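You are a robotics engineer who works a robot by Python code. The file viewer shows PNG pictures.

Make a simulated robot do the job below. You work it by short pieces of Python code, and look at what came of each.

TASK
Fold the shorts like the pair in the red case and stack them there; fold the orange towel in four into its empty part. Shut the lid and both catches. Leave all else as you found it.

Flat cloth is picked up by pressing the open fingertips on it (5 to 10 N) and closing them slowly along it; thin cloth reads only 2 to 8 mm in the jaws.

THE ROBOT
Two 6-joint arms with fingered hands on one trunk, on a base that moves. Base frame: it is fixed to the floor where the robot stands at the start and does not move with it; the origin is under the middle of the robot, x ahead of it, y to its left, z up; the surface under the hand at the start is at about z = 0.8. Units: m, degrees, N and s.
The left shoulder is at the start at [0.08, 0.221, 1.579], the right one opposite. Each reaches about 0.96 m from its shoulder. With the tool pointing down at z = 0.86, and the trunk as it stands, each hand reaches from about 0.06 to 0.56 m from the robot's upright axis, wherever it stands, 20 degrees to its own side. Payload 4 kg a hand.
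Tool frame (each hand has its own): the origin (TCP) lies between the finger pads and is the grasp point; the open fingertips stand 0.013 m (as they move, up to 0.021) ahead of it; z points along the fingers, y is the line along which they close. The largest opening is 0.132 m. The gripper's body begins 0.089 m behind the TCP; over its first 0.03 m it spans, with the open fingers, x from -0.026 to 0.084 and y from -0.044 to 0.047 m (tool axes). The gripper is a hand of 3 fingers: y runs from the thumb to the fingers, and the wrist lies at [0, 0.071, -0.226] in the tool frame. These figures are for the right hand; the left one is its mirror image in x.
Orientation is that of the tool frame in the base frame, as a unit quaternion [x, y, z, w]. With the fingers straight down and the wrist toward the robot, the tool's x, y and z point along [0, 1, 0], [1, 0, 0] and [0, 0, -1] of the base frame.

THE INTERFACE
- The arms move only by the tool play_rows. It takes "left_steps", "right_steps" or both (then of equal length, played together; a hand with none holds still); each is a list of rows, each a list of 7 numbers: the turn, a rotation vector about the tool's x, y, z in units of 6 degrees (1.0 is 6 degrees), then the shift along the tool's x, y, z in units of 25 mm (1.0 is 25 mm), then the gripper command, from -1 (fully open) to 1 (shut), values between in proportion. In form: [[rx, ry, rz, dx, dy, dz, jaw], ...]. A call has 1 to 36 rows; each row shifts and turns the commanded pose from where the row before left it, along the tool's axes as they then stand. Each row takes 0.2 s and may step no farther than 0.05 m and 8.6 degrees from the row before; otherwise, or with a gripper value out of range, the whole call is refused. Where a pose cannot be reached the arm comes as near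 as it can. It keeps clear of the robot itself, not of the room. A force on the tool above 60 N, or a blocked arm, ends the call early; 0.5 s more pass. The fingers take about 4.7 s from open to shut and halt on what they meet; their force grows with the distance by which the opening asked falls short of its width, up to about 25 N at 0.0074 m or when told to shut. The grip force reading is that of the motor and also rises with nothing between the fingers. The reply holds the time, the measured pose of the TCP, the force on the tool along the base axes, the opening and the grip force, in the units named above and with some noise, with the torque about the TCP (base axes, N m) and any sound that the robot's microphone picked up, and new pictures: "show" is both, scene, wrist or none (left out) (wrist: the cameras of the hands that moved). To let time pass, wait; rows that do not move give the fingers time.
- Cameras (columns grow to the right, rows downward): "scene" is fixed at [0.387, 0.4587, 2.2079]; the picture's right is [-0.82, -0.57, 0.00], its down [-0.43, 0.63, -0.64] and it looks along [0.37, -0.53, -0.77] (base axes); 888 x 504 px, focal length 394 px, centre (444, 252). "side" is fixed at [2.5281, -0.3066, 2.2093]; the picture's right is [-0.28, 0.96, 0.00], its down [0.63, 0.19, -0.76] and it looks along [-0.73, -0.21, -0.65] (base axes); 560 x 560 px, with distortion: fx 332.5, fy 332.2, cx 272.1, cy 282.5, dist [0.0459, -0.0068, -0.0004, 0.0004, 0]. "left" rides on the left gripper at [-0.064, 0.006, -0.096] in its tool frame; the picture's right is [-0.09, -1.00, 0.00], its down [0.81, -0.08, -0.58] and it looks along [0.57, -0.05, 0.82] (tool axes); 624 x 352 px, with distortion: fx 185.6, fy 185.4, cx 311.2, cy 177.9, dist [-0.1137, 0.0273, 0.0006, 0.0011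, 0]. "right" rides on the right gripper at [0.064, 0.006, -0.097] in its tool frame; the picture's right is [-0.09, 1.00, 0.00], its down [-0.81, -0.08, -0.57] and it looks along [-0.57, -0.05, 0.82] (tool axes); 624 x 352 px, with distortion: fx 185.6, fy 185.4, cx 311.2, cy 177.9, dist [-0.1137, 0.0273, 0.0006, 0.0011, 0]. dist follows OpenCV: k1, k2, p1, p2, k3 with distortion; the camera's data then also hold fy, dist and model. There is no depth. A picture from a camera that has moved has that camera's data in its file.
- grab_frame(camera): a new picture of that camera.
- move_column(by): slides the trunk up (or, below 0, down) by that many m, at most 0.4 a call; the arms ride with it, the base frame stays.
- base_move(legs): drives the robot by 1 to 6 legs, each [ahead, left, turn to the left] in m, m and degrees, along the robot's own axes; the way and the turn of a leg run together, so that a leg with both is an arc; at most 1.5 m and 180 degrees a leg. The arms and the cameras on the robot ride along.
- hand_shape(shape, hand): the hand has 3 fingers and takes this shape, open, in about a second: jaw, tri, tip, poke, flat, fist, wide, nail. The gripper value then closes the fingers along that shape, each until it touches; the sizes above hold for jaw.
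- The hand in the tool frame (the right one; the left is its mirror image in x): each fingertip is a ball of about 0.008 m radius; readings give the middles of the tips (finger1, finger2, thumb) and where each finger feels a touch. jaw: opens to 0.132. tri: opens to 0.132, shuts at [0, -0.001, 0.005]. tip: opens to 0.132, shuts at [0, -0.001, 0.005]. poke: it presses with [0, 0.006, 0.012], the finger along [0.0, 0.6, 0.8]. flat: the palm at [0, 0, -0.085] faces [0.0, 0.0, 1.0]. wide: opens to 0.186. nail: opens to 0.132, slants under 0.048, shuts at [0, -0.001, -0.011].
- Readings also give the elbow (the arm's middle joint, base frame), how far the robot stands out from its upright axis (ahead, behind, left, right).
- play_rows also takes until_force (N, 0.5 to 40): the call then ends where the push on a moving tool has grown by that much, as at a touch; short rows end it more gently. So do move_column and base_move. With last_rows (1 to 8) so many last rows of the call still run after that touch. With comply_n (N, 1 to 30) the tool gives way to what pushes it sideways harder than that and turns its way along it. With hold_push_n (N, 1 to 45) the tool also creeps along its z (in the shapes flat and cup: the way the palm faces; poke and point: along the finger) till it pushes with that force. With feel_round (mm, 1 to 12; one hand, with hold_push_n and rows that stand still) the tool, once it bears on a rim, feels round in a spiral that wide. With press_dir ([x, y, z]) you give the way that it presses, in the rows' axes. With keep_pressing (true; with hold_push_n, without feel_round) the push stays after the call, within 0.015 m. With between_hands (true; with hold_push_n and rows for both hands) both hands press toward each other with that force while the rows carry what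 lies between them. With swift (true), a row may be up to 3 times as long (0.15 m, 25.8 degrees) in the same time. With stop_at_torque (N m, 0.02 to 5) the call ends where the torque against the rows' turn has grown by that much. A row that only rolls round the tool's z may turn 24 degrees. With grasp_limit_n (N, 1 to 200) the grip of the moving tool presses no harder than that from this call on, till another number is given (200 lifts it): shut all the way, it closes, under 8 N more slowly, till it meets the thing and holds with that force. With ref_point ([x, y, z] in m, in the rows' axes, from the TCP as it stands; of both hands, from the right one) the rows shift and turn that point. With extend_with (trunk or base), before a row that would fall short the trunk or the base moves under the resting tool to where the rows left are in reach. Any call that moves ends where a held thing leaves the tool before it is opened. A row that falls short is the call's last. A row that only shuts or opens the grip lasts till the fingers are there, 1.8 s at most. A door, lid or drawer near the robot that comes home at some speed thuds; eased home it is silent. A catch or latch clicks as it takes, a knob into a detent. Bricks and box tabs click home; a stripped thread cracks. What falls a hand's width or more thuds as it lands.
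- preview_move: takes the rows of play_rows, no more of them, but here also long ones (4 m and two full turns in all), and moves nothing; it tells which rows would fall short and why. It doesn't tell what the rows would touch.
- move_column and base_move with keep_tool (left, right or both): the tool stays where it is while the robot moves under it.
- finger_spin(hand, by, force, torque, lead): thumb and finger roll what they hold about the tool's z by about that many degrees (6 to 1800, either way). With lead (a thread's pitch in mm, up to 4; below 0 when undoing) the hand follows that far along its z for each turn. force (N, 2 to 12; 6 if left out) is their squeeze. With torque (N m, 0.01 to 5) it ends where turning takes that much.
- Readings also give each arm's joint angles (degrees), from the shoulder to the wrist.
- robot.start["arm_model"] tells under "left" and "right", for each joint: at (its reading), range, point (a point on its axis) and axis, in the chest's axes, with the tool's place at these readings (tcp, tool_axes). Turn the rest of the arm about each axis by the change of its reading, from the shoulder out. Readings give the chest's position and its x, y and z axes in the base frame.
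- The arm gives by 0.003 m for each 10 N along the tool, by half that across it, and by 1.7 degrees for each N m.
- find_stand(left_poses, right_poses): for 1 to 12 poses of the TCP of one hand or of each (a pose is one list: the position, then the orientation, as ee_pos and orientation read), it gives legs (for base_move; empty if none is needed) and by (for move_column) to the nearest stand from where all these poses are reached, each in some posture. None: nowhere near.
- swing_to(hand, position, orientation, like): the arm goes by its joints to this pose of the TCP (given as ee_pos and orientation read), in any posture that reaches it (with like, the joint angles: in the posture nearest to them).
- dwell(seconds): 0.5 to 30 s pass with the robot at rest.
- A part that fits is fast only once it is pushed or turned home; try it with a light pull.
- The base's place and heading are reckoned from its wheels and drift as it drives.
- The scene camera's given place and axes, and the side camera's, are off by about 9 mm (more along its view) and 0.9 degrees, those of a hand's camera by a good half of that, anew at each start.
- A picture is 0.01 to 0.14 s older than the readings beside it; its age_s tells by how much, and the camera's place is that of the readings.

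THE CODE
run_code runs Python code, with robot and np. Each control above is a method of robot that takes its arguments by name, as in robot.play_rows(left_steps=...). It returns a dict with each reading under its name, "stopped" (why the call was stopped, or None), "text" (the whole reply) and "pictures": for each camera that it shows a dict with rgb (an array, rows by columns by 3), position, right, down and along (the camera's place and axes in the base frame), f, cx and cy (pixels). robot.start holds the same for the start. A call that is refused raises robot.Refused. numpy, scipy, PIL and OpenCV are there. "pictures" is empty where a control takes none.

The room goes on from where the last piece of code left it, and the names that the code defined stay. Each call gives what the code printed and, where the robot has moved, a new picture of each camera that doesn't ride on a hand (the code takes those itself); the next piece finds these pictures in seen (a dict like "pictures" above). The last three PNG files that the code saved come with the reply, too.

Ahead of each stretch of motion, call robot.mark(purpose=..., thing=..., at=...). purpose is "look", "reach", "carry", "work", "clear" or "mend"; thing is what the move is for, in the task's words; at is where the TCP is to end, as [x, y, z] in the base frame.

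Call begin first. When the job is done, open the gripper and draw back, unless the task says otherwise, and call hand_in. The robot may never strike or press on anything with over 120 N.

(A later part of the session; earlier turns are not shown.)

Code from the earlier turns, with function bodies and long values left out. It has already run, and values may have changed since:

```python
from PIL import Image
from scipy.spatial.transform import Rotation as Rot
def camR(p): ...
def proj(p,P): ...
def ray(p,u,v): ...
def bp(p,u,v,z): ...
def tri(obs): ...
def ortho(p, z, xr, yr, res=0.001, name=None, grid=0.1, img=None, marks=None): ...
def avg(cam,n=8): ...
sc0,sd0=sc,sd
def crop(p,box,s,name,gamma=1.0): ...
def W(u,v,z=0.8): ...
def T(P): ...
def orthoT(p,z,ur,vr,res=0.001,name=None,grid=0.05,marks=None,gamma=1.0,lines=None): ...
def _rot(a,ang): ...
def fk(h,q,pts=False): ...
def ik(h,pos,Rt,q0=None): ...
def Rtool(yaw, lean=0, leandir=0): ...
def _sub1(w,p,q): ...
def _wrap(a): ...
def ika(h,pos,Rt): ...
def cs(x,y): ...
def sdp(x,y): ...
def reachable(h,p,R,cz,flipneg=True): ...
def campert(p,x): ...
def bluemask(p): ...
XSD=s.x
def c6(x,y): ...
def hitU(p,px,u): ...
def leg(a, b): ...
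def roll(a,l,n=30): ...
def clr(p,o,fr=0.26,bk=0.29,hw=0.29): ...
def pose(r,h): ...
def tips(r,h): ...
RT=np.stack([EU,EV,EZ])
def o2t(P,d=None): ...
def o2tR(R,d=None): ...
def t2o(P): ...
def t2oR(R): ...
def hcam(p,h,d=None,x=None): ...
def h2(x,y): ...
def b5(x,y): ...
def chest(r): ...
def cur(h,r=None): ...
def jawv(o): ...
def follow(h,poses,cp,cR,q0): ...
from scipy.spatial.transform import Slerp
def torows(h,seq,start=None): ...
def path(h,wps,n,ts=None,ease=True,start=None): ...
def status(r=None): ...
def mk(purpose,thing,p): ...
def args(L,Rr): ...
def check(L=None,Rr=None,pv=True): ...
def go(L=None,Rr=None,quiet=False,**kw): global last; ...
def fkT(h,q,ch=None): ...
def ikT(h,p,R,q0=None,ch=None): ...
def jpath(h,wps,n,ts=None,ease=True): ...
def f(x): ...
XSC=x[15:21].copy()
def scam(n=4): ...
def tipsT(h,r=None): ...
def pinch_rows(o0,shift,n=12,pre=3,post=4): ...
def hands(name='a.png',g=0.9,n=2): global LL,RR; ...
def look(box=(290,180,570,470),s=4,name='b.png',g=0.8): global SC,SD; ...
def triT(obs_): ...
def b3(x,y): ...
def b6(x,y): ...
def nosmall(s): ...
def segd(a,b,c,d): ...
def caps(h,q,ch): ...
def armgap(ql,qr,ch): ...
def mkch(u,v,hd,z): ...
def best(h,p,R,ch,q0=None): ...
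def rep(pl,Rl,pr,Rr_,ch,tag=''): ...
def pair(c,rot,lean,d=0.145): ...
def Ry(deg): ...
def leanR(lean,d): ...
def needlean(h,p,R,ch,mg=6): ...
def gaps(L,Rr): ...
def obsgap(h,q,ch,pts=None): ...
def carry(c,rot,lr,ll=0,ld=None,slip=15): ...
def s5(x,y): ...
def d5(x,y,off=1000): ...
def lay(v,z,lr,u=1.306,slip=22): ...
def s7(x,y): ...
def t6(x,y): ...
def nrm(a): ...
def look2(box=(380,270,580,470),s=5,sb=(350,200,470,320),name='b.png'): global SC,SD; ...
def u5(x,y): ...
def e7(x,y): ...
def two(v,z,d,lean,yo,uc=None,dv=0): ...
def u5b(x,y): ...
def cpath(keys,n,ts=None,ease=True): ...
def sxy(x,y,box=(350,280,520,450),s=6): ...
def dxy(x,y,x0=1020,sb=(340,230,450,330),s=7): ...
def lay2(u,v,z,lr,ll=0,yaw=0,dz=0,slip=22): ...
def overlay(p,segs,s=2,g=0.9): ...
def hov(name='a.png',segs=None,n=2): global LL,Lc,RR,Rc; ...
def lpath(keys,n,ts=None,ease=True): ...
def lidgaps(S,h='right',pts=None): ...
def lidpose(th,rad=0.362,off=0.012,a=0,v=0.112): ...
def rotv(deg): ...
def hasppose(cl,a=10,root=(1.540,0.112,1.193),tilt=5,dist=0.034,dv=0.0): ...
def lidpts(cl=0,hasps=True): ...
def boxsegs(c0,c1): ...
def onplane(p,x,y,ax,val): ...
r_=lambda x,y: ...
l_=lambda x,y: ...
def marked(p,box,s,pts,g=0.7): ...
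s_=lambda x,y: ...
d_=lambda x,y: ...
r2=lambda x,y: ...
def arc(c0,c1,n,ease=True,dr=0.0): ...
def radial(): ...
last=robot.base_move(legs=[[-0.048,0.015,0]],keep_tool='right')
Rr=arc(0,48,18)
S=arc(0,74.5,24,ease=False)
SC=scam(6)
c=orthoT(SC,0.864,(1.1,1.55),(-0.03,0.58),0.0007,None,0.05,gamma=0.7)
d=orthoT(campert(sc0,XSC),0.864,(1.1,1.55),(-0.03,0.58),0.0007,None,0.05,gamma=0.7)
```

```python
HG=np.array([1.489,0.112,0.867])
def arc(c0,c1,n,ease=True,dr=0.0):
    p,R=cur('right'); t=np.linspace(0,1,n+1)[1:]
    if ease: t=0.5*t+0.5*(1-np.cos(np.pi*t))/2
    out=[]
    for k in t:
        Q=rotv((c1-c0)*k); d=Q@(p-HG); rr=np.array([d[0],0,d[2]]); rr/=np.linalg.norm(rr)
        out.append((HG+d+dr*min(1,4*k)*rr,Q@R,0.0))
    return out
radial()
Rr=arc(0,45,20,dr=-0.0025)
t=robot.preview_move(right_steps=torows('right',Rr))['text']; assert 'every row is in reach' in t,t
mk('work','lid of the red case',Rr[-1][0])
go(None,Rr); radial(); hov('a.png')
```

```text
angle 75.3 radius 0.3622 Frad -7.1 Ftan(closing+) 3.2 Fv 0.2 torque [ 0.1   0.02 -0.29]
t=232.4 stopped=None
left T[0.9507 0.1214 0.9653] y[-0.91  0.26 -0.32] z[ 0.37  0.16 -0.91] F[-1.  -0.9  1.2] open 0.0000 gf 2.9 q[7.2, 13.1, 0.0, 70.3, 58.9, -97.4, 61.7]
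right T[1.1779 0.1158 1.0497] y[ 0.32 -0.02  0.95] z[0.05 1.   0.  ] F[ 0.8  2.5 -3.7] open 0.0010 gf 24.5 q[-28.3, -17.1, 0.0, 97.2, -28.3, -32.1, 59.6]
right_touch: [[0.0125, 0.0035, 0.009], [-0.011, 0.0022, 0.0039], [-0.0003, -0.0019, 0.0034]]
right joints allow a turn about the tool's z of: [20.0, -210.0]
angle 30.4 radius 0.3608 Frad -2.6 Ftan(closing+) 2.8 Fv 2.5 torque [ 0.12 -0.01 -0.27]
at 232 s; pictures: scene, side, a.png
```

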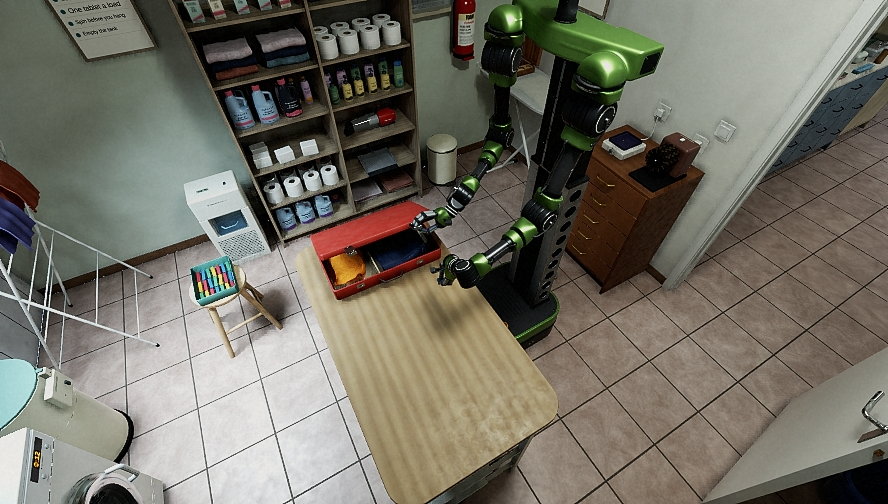

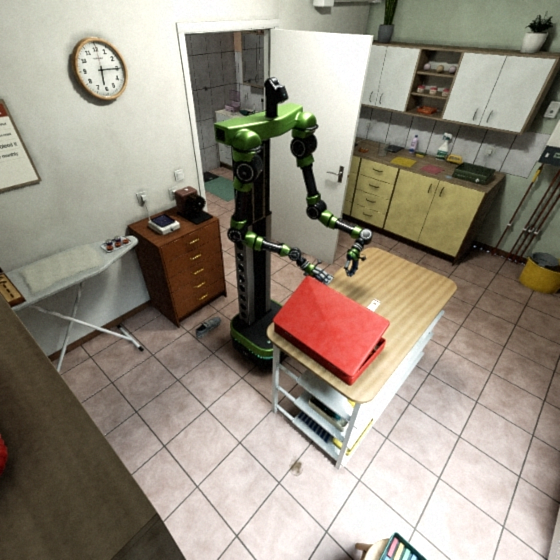

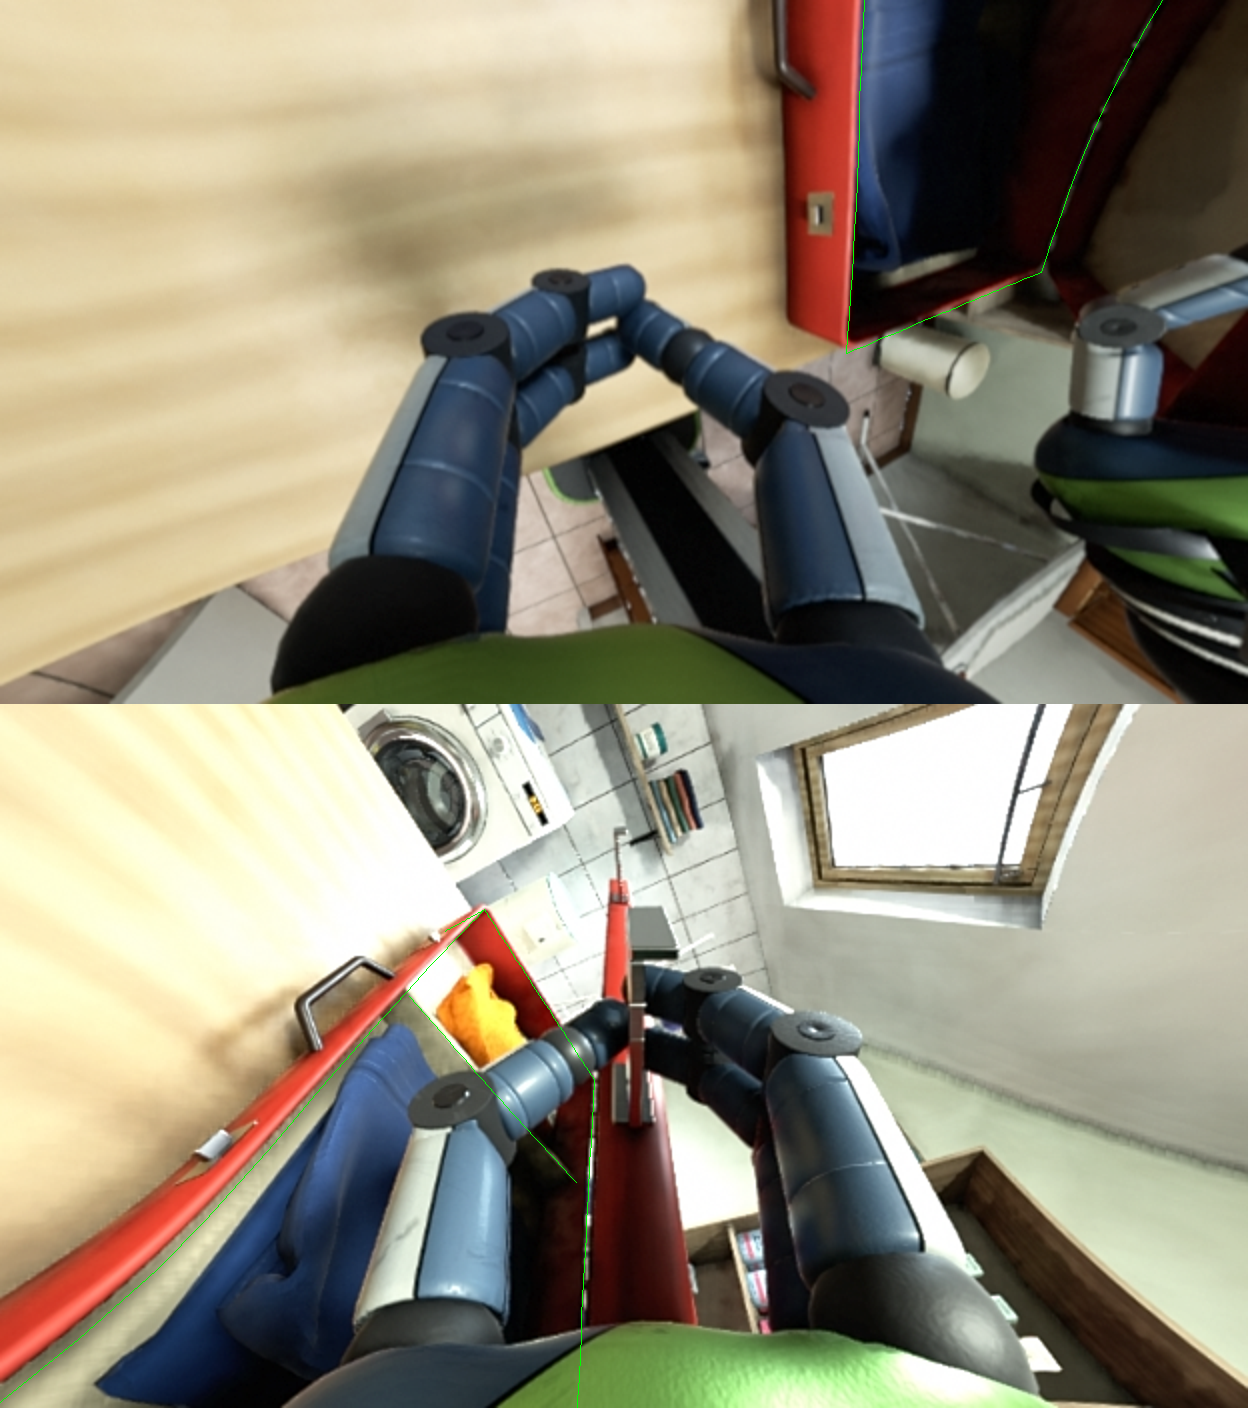

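```python
HG=np.array([1.488,0.112,0.867])
Rr=arc(0,25,13,dr=-0.0005)
t=robot.preview_move(right_steps=torows('right',Rr))['text']; assert 'every row is in reach' in t,t
mk('work','lid of the red case',(1.128,0.116,0.871))
go(None,Rr); radial()
F=RT@np.array(last['right_force'])
if np.linalg.norm(F)<10:
    Rr=arc(0,6.5,10,ease=False)
    t=robot.preview_move(right_steps=torows('right',Rr))['text']; print(t.split('\n')[0])
    go(None,Rr,until_force=4); radial()
print(chest(last)[0]); hov('a.png'); look2((290,200,460,330),6,(260,290,400,400))
```

```text
t=235.4 stopped=None
left T[0.9504 0.1214 0.9653] y[-0.91  0.26 -0.32] z[ 0.37  0.16 -0.91] F[-0.8 -0.9  0.9] open 0.0000 gf 2.9 q[7.2, 13.1, 0.0, 70.4, 58.9, -97.4, 61.8]
right T[1.1307 0.1153 0.9018] y[-0.11 -0.02  0.99] z[0.04 1.   0.02] F[ 0.7  4.  -2.4] open 0.0010 gf 24.5 q[-40.7, 2.9, 0.0, 48.6, -74.0, -38.9, 98.7]
right_touch: [[0.0126, 0.0046, 0.0085], [-0.0107, 0.0027, 0.0037], [0.0001, -0.0007, 0.0031]]
right joints allow a turn about the tool's z of: [30.0, -40.0]
angle 5.6 radius 0.3590 Frad -0.9 Ftan(closing+) 2.3 Fv 4.0 torque [ 0.06 -0.03 -0.29]
right hand would fall short: row 10 (row 10: the arm is stretched; short by 0.004 m and 1.0 degrees; the last pose is in reach with the trunk moved by -0.1 m; with extend_with the robot looks for a place from which the rows are in reach)
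t=236.8 stopped=stopped in row 4 (right hand): the force on the tool changed by as much as was asked; the commanded pose now lies on the row's line, as far along as the tool got
left T[0.9504 0.1212 0.9654] y[-0.91  0.26 -0.32] z[ 0.37  0.16 -0.91] F[-1.4 -0.6  1.1] open 0.0000 gf 3.0 q[7.2, 13.1, 0.0, 70.4, 58.9, -97.4, 61.8]
right T[1.1301 0.1153 0.8938] y[-0.14 -0.02  0.99] z[0.04 1.   0.02] F[-0.2  2.8 -2.6] open 0.0010 gf 24.8 q[-41.1, 5.1, 0.0, 43.5, -77.1, -39.8, 101.6]
right_touch: [[0.0118, 0.0042, 0.0098], [-0.0106, 0.0011, 0.0041], [-0.0004, -0.0005, 0.0034]]
right joints allow a turn about the tool's z of: [30.0, -30.0]
stopped in row 4 (right hand): the force on the tool changed by as much as was asked; the commanded pose now lies on the row's line, as far along as the tool got
angle 4.3 radius 0.3589 Frad 0.0 Ftan(closing+) 2.6 Fv 2.8 torque [ 0.09 -0.03 -0.25]
[ 1.09990344 -0.41861936  1.5834    ]
at 237 s; pictures: scene, side, a.png, b.png
```

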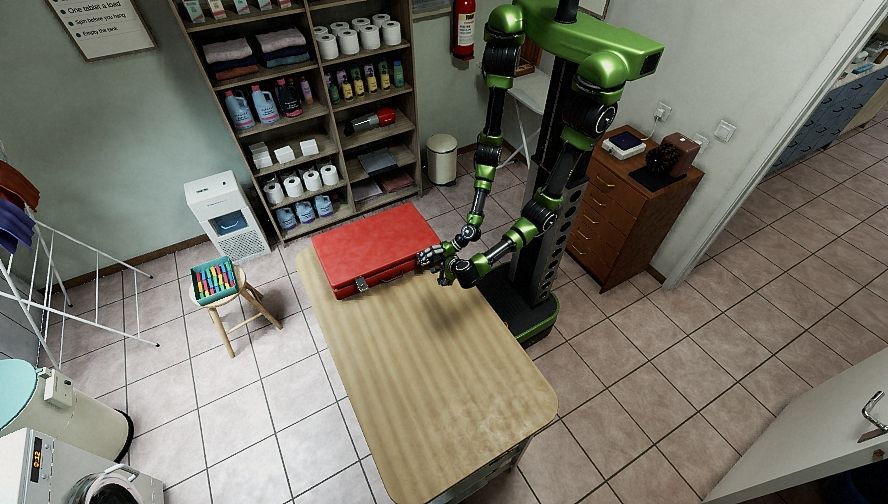

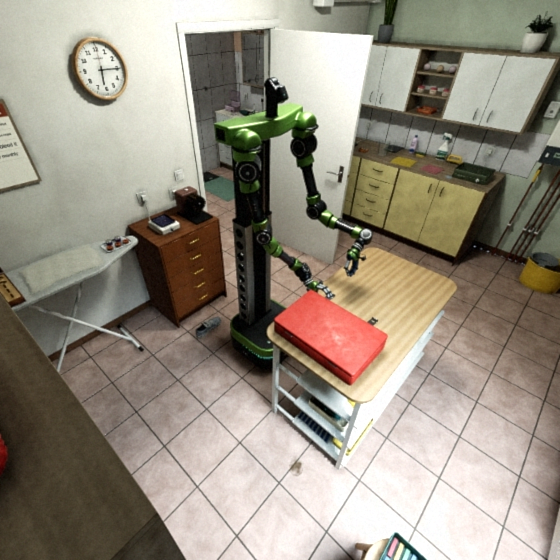

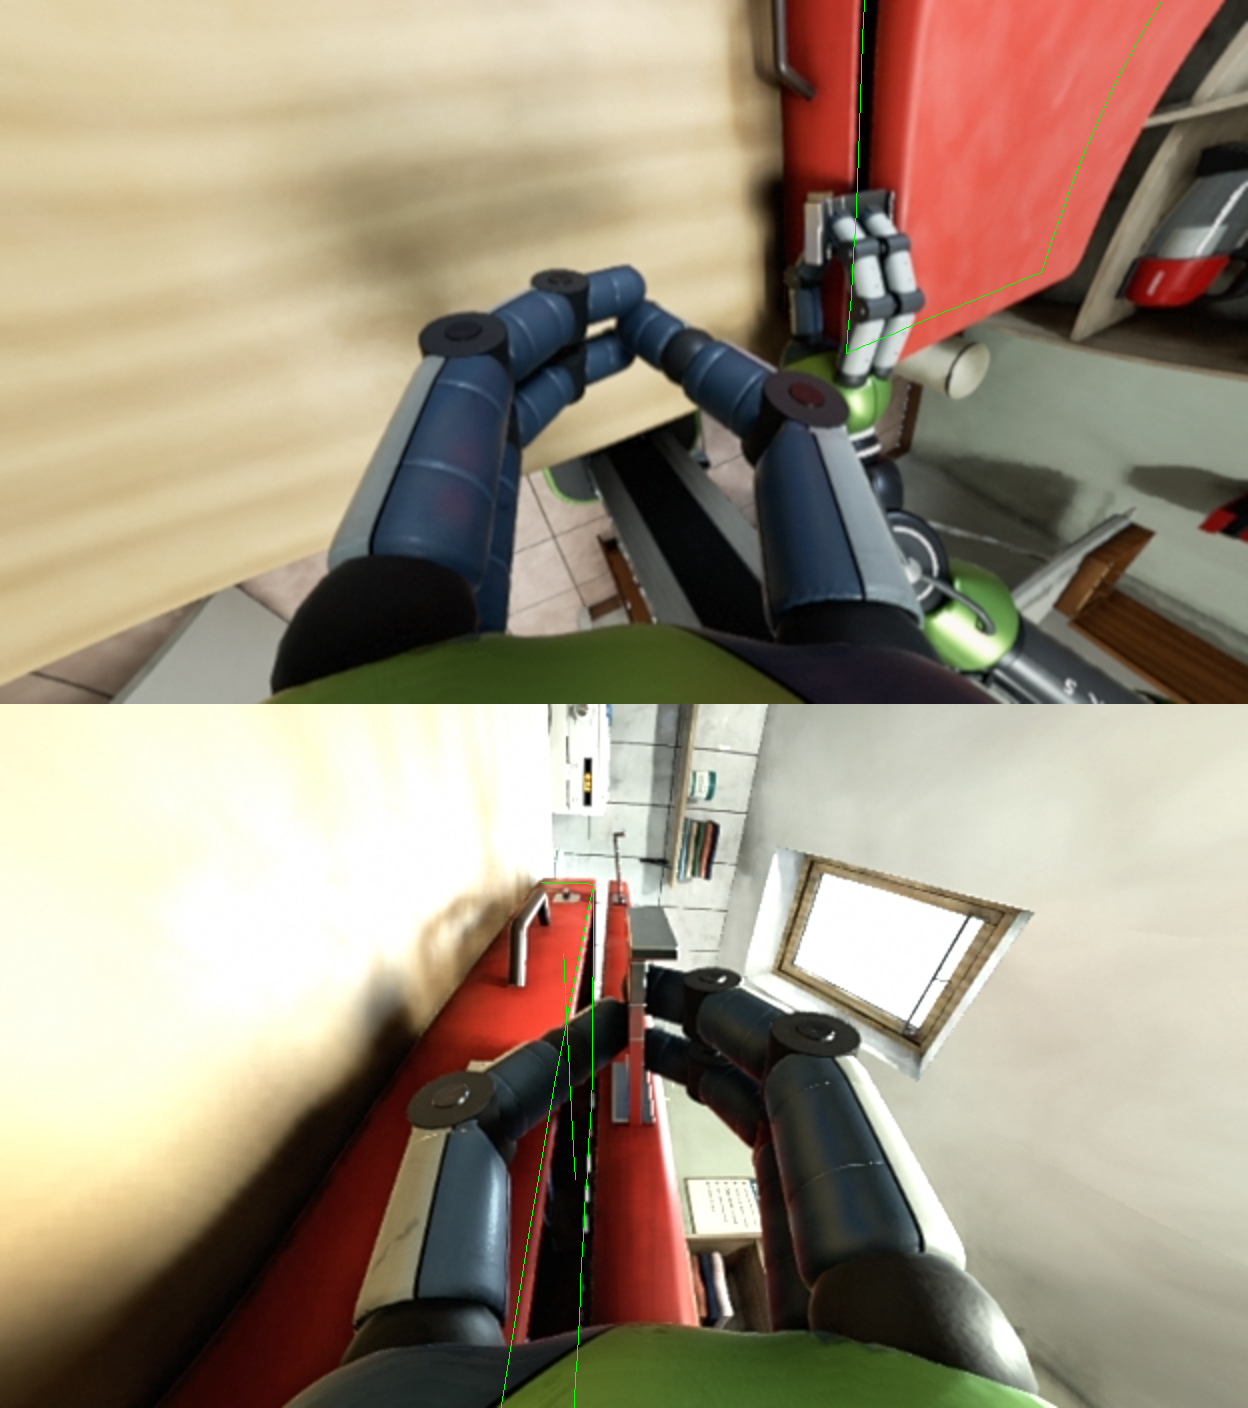

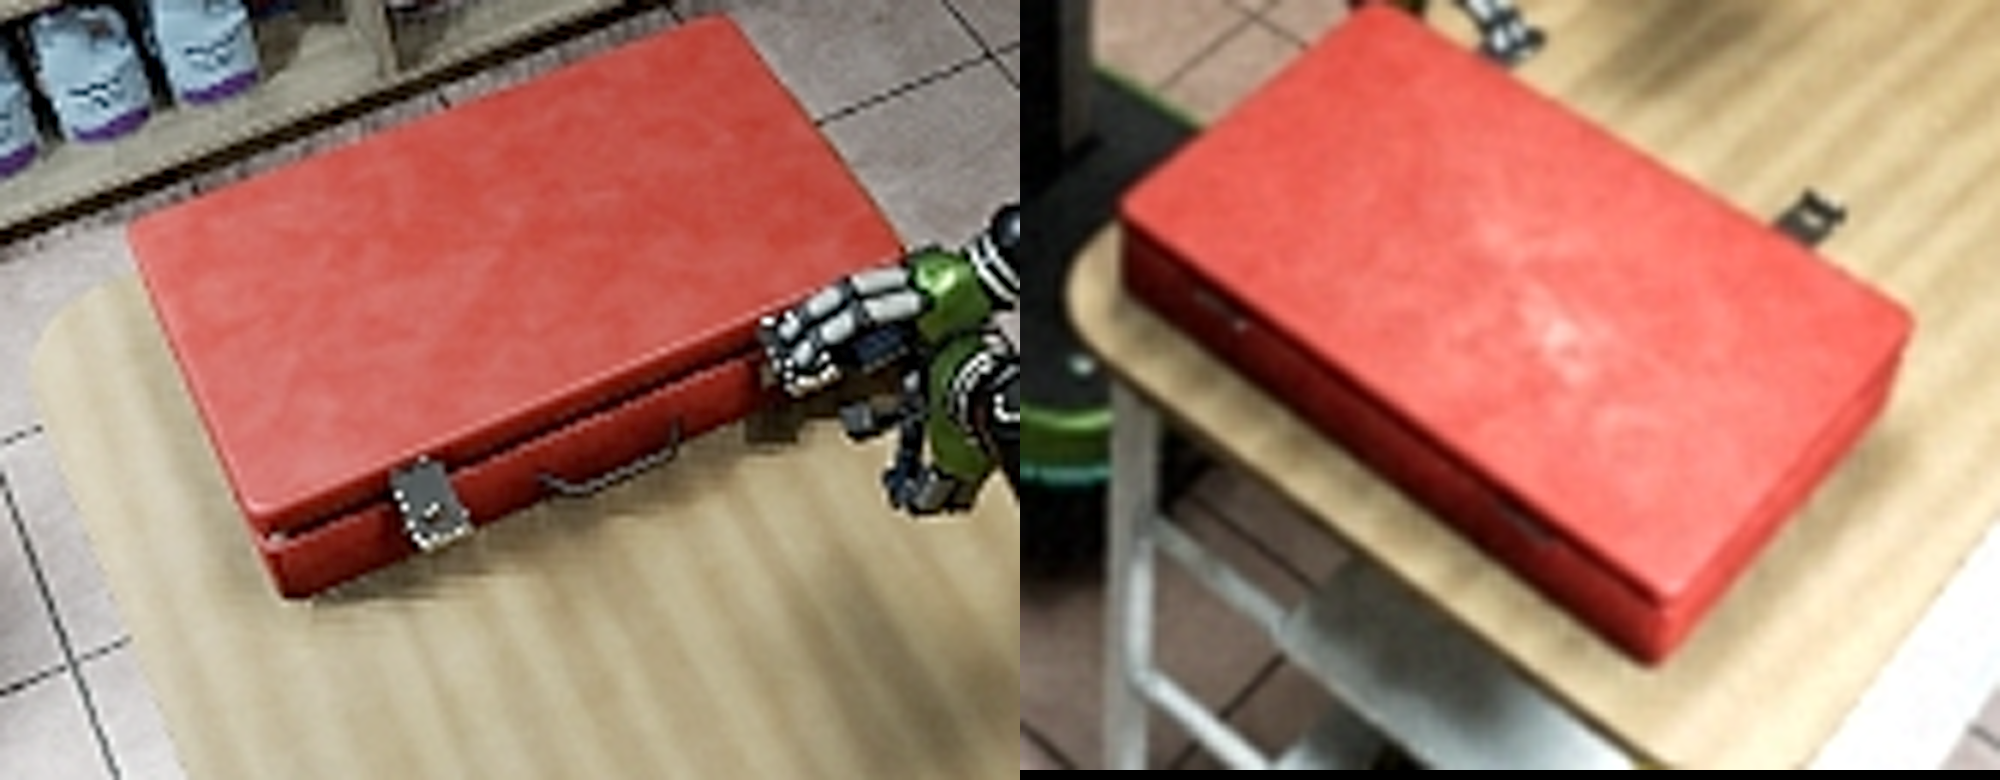

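```python
Rr=arc(0,3.7,8,ease=False,dr=0.0)
t=robot.preview_move(right_steps=torows('right',Rr))['text']; print(t.split('\n')[0])
go(None,Rr,until_force=6.5); radial(); print(chest(last)[0])
hands('a.png'); RR=avg('right',3); crop(RR,(230,60,410,320),5,'b.png',0.7)
```

```text
every row is in reach
t=238.3 stopped=stopped in row 5 (right hand): the force on the tool changed by as much as was asked; the commanded pose now lies on the row's line, as far along as the tool got
left T[0.9506 0.1211 0.9655] y[-0.91  0.26 -0.32] z[ 0.37  0.16 -0.91] F[-1.1 -0.9  1.1] open 0.0000 gf 3.2 q[7.2, 13.1, 0.0, 70.3, 58.9, -97.4, 61.7]
right T[1.1299 0.1154 0.8895] y[-0.17 -0.01  0.99] z[0.05 1.   0.02] F[1.4 1.7 1. ] open 0.0010 gf 25.4 q[-41.4, 6.5, 0.0, 40.7, -78.1, -40.6, 102.3]
right_touch: [[0.0118, 0.0022, 0.0084], [-0.0109, 0.0036, 0.0043], [0.0002, -0.0012, 0.0029]]
right joints allow a turn about the tool's z of: [30.0, -20.0]
stopped in row 5 (right hand): the force on the tool changed by as much as was asked; the commanded pose now lies on the row's line, as far along as the tool got
angle 3.6 radius 0.3588 Frad -1.4 Ftan(closing+) -1.1 Fv 1.7 torque [-0.02 -0.09 -0.28]
[ 1.1001487  -0.41916695  1.5834    ]
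at 238 s; pictures: scene, side, a.png, b.png
```

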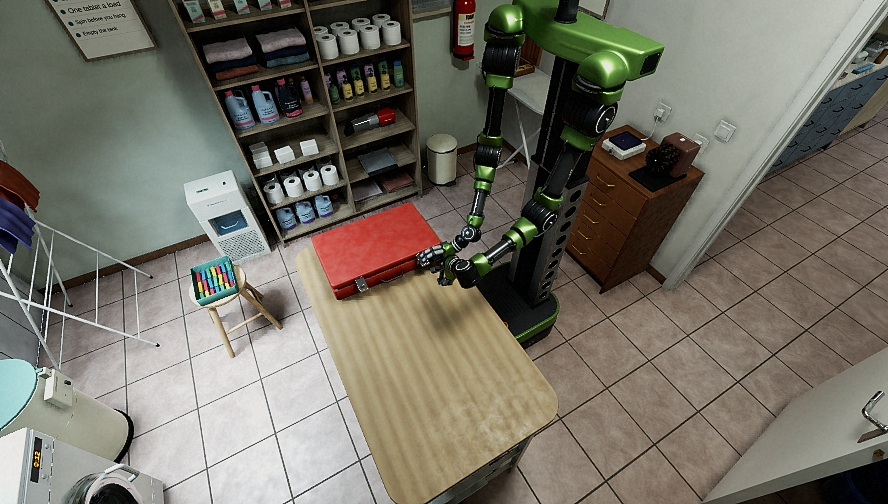

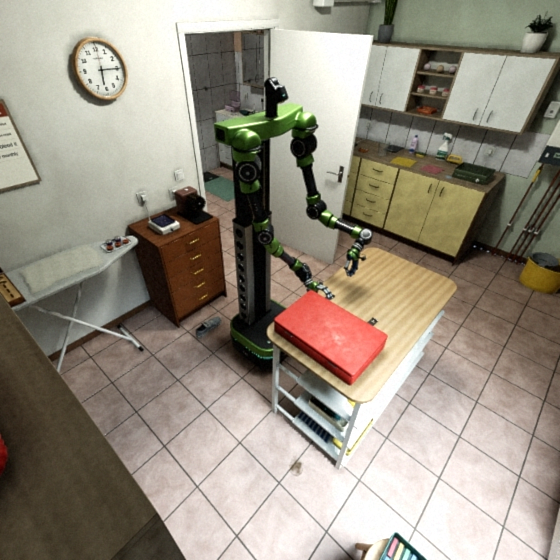

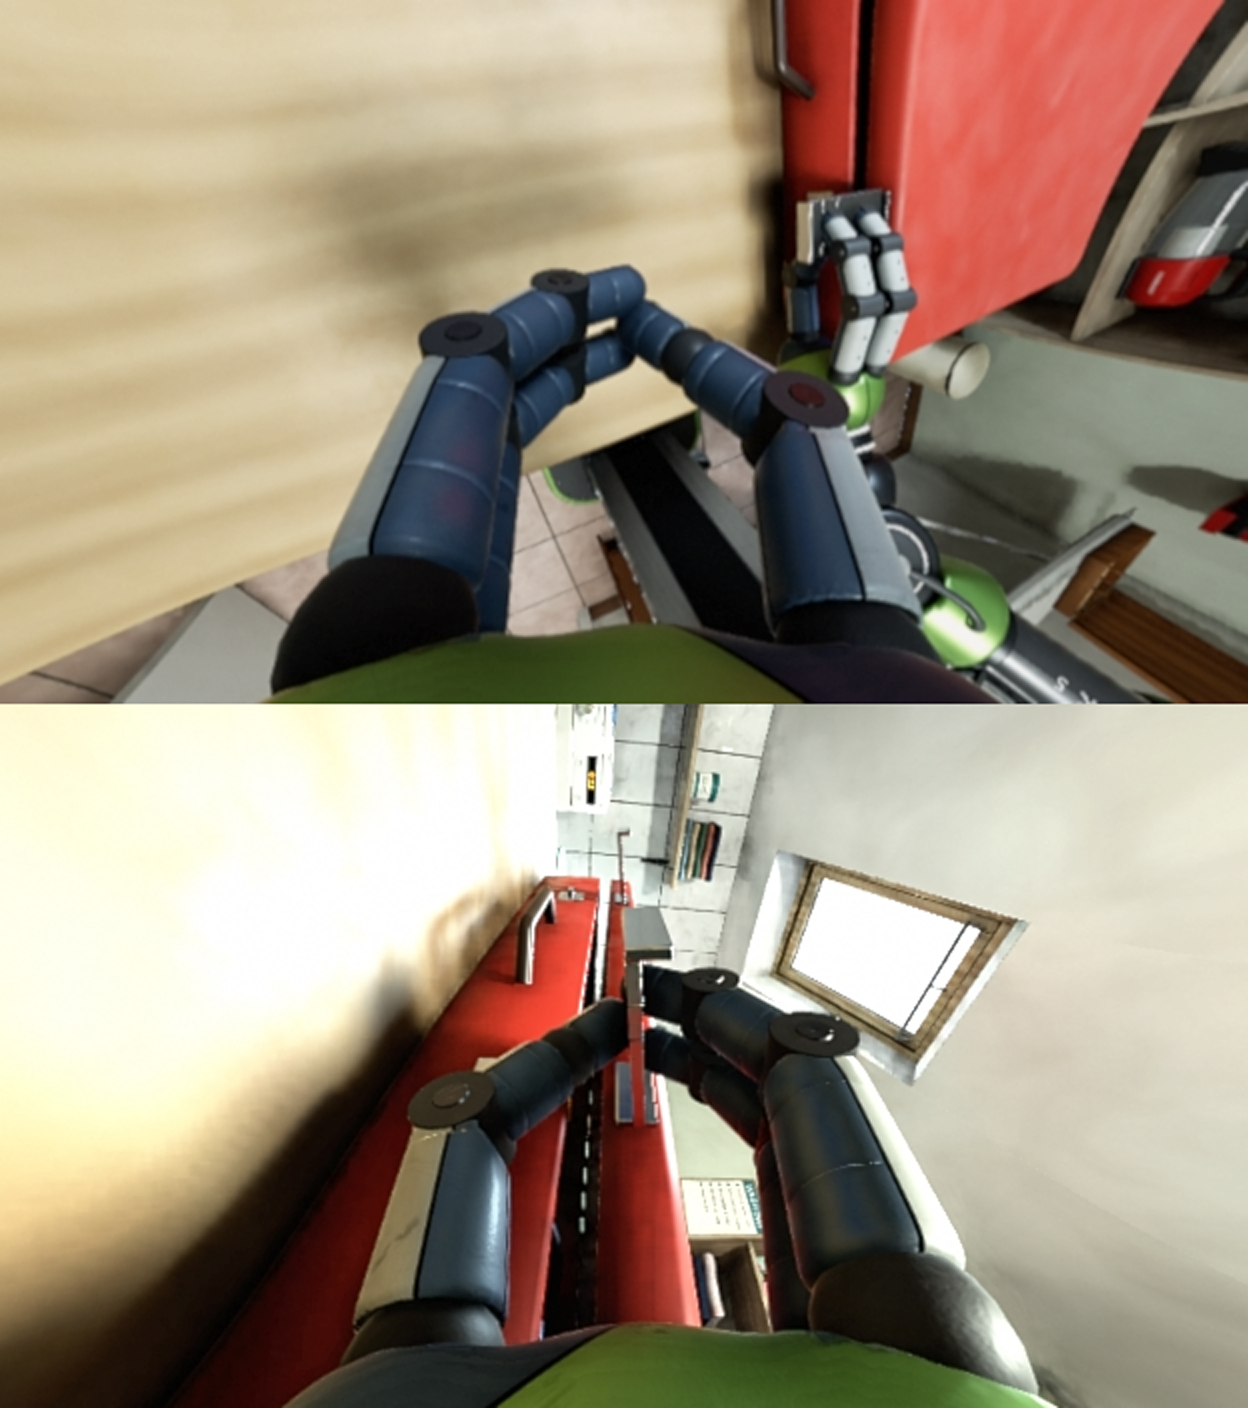

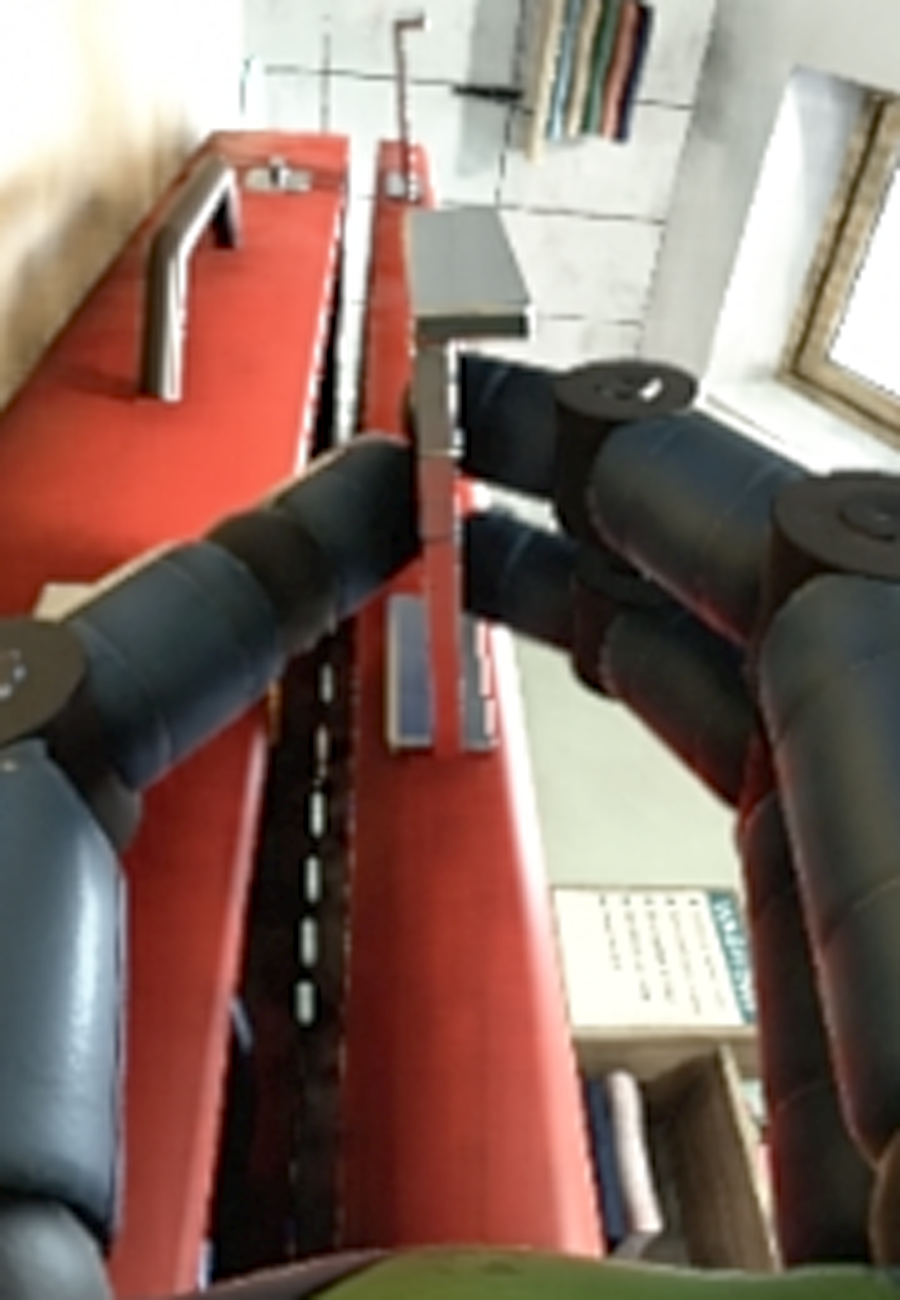

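```python
def RPf(l1=28,l2=25,yaw=92): return leanR(l2,90)@leanR(l1,0)@Rtool(yaw)
for st in [(1.095,-0.153,1.584),(1.095,-0.17,1.584),(1.095,-0.135,1.584)]:
    ch=mkch(st[0],st[1],92.1,st[2]); print(st)
    for yaw in (10,):
        for p in [(1.26,0.255,0.90),(1.26,0.255,0.95)]:
            q,m=best('right',p,Rtool(yaw),ch); print('  R',yaw,p,round(m),q.round())
    qr,_=best('right',(1.26,0.255,0.90),Rtool(10),ch)
    for l1,l2 in [(28,25),(25,15),(22,20),(30,10)]:
        o=[]
        for p in [(1.135,0.39,0.83),(1.10,0.39,0.92),(1.135,0.118,0.83),(1.10,0.118,0.92)]:
            q,m=best('left',p,RPf(l1,l2),ch); o.append((round(m),None if q is None else round(q[3]),None if q is None else round(float(armgap(q,qr,ch)),3)))
        print('  L',l1,l2,o)
```

```text
(1.095, -0.153, 1.584)
  R 10 (1.26, 0.255, 0.9) 23 [  5.  -6.   0.  88.  39. -92.  75.]
  R 10 (1.26, 0.255, 0.95) 16 [  5.  -7.   0.  98.  39. -99.  81.]
  L 28 25 [(-99, None, None), (24, 62, 0.113), (47, 81, 0.127), (31, 103, 0.14)]
  L 25 15 [(-99, None, None), (18, 52, 0.113), (35, 78, 0.123), (19, 101, 0.135)]
  L 22 20 [(-99, None, None), (20, 59, 0.104), (40, 81, 0.123), (24, 103, 0.136)]
  L 30 10 [(-99, None, None), (17, 42, 0.127), (31, 74, 0.123), (15, 97, 0.135)]
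(1.095, -0.17, 1.584)
  R 10 (1.26, 0.255, 0.9) 23 [  5.  -3.   0.  85.  39. -92.  76.]
  R 10 (1.26, 0.255, 0.95) 16 [  5.  -4.   0.  95.  39. -99.  81.]
  L 28 25 [(-99, None, None), (25, 57, 0.113), (45, 79, 0.127), (29, 102, 0.14)]
  L 25 15 [(-99, None, None), (20, 46, 0.113), (34, 76, 0.123), (18, 99, 0.135)]
  L 22 20 [(-99, None, None), (22, 54, 0.104), (39, 79, 0.123), (23, 101, 0.136)]
  L 30 10 [(-99, None, None), (20, 32, 0.127), (30, 72, 0.123), (14, 95, 0.135)]
(1.095, -0.135, 1.584)
  R 10 (1.26, 0.255, 0.9) 23 [  5.  -8.   0.  91.  39. -92.  75.]
  R 10 (1.26, 0.255, 0.95) 16 [  5. -10.   0. 100.  39. -99.  81.]
  L 28 25 [(24, 26, 0.088), (23, 66, 0.113), (48, 82, 0.127), (33, 105, 0.14)]
  L 25 15 [(-99, None, None), (16, 58, 0.113), (37, 80, 0.123), (21, 102, 0.135)]
  L 22 20 [(-99, None, None), (19, 64, 0.104), (41, 82, 0.123), (26, 104, 0.136)]
  L 30 10 [(-99, None, None), (15, 49, 0.127), (32, 76, 0.123), (16, 99, 0.135)]
at 238 s; pictures: none, as the robot has not moved
```

```python
ch=mkch(1.095,-0.14,92.1,1.525)
qr,m=best('right',(1.26,0.255,0.90),Rtool(10),ch); print(m,qr.round())
for l1,l2 in [(28,25),(25,20)]:
    print([(round(m),None if q is None else q.round().tolist()) for q,m in [best('left',p,RPf(l1,l2),ch) for p in [(1.135,0.39,0.83),(1.10,0.39,0.92),(1.135,0.118,0.83),(1.10,0.118,0.92)]]])
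p,R=cur('right'); RT_=Rtool(10,5,90)
sl=Slerp([0,1],Rot.from_matrix([R,RT_]))
pe=np.array([1.27,-0.022,0.975])
Rr=path('right',[(p+[0,0,0.0],R,0.014),(p+[0,-0.004,0],R,0.028),(p+[-0.003,-0.05,0.008],R,0.032),((1.145,0.03,0.965),sl(0.25).as_matrix(),0.04),((1.215,-0.005,0.995),sl(0.7).as_matrix(),0.055),(pe,RT_,0.06)],32,ts=[0.05,0.17,0.32,0.54,0.81,1],ease=False)
Rr=[(a,b,max(o,0.012)) for a,b,o in Rr]
check(None,Rr)
pl,Rl=cur('left'); print(gaps([(pl,Rl,0)]*len(Rr),Rr))
def casepts(du=-0.008,top=0.90):
    P=[(u,v,top) for u in np.linspace(1.17+du,1.487+du,17) for v in np.linspace(0.006,0.507,26)]
    P+=[(1.17+du,v,z) for z in (0.81,0.84,0.87) for v in np.linspace(0.006,0.507,26)]+[(u,0.006,z) for z in (0.81,0.84,0.87) for u in np.linspace(1.17+du,1.487+du,17)]
    return np.array(P)
CP=casepts(); print(lidgaps(Rr,'right',CP))
```

```text
14.881328274777402 [   5.   -9.    0.  101.   39. -100.   82.]
[(32, [-21.0, 18.0, 0.0, 53.0, 28.0, -83.0, -1.0]), (14, [-17.0, 12.0, 0.0, 78.0, 27.0, -101.0, 4.0]), (39, [-45.0, -20.0, 0.0, 96.0, 30.0, -76.0, 21.0]), (24, [-37.0, -27.0, 0.0, 116.0, 29.0, -91.0, 21.0])]
[(29, [-22.0, 22.0, 0.0, 49.0, 27.0, -86.0, 3.0]), (10, [-18.0, 15.0, 0.0, 75.0, 27.0, -105.0, 8.0]), (33, [-44.0, -18.0, 0.0, 95.0, 31.0, -82.0, 25.0]), (18, [-37.0, -24.0, 0.0, 115.0, 30.0, -97.0, 26.0])]
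right margin [37, 37, 38, 38, 38, 39, 41, 43, 46, 49, 53, 57, 56, 56, 56, 54, 51, 49, 46, 44, 42, 39, 37, 35, 32, 30, 27, 25, 23, 20, 18, 16] maxstep mm 13 deg 6.1 dq 7.0 qend [  6. -12.   0. 107.  39. -99.  79.]
every row is in reach
[133, 133, 133, 133, 133, 134, 134, 136, 138, 140, 140, 139, 139, 138, 134, 133, 133, 134, 136, 140, 145, 153, 163, 173, 185, 197, 210, 223, 236, 247, 256, 265]
[3, 3, 3, 4, 4, 5, 6, 7, 7, 8, 9, 13, 11, 12, 17, 25, 33, 39, 46, 53, 60, 67, 74, 81, 85, 90, 92, 93, 93, 91, 87, 81]
at 238 s; pictures: scene, side
```

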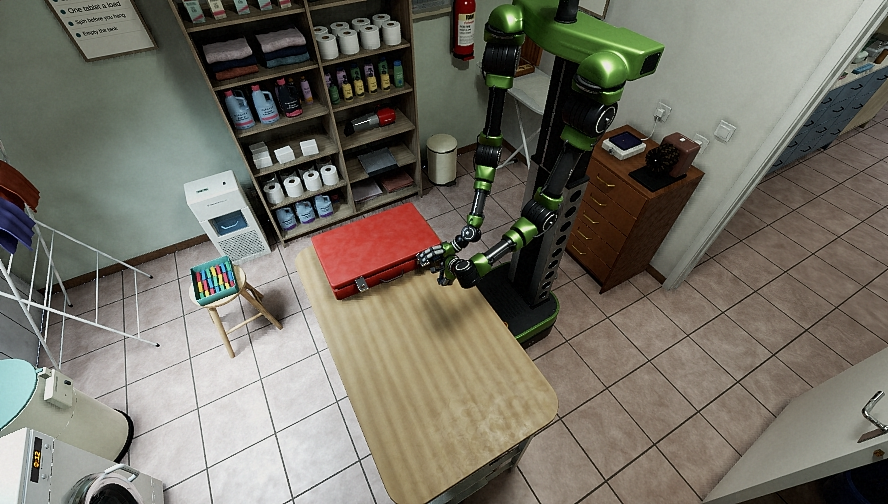

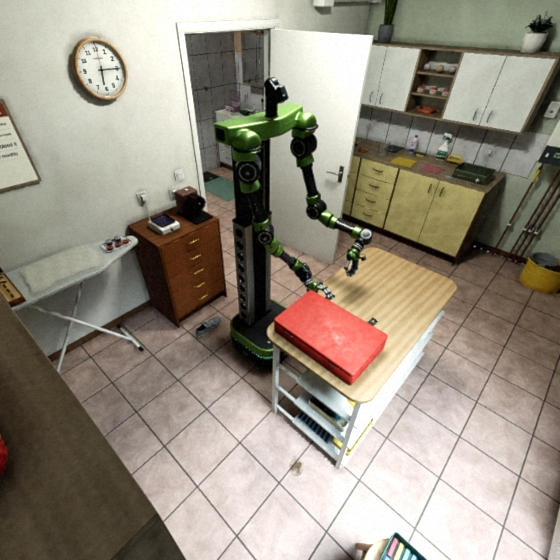

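```python
Rr=path('right',[(p+[-0.001,0,0.0],R,0.014),(p+[-0.002,-0.004,0],R,0.028),(p+[-0.007,-0.05,0.008],R,0.032),((1.135,0.028,0.965),sl(0.25).as_matrix(),0.04),((1.212,-0.005,0.995),sl(0.7).as_matrix(),0.055),(pe,RT_,0.06)],30,ts=[0.05,0.18,0.33,0.54,0.81,1],ease=False)
Rr=[(a,b,max(o,0.012)) for a,b,o in Rr]
t=robot.preview_move(right_steps=torows('right',Rr))['text']; assert 'every row is in reach' in t,t
mk('clear','lid of the red case',pe)
go(None,Rr); hov('a.png'); LL=avg('left',6); crop(LL,(380,50,480,150),10,'b.png',0.8)
```

```text
t=246.0 stopped=None
left T[0.9507 0.1213 0.9655] y[-0.91  0.26 -0.32] z[ 0.37  0.16 -0.91] F[-1.2 -0.5  0.6] open 0.0000 gf 3.0 q[7.2, 13.1, 0.0, 70.3, 58.9, -97.4, 61.7]
right T[ 1.2681 -0.0223  0.9765] y[0.98 0.18 0.02] z[ 0.    0.09 -1.  ] F[ 0.2  0.1 -0.5] open 0.0592 gf 0.1 q[5.6, -12.0, 0.0, 107.5, 39.2, -99.1, 79.7]
right joints allow a turn about the tool's z of: [80.0, -20.0]
at 246 s; pictures: scene, side, a.png, b.png
```

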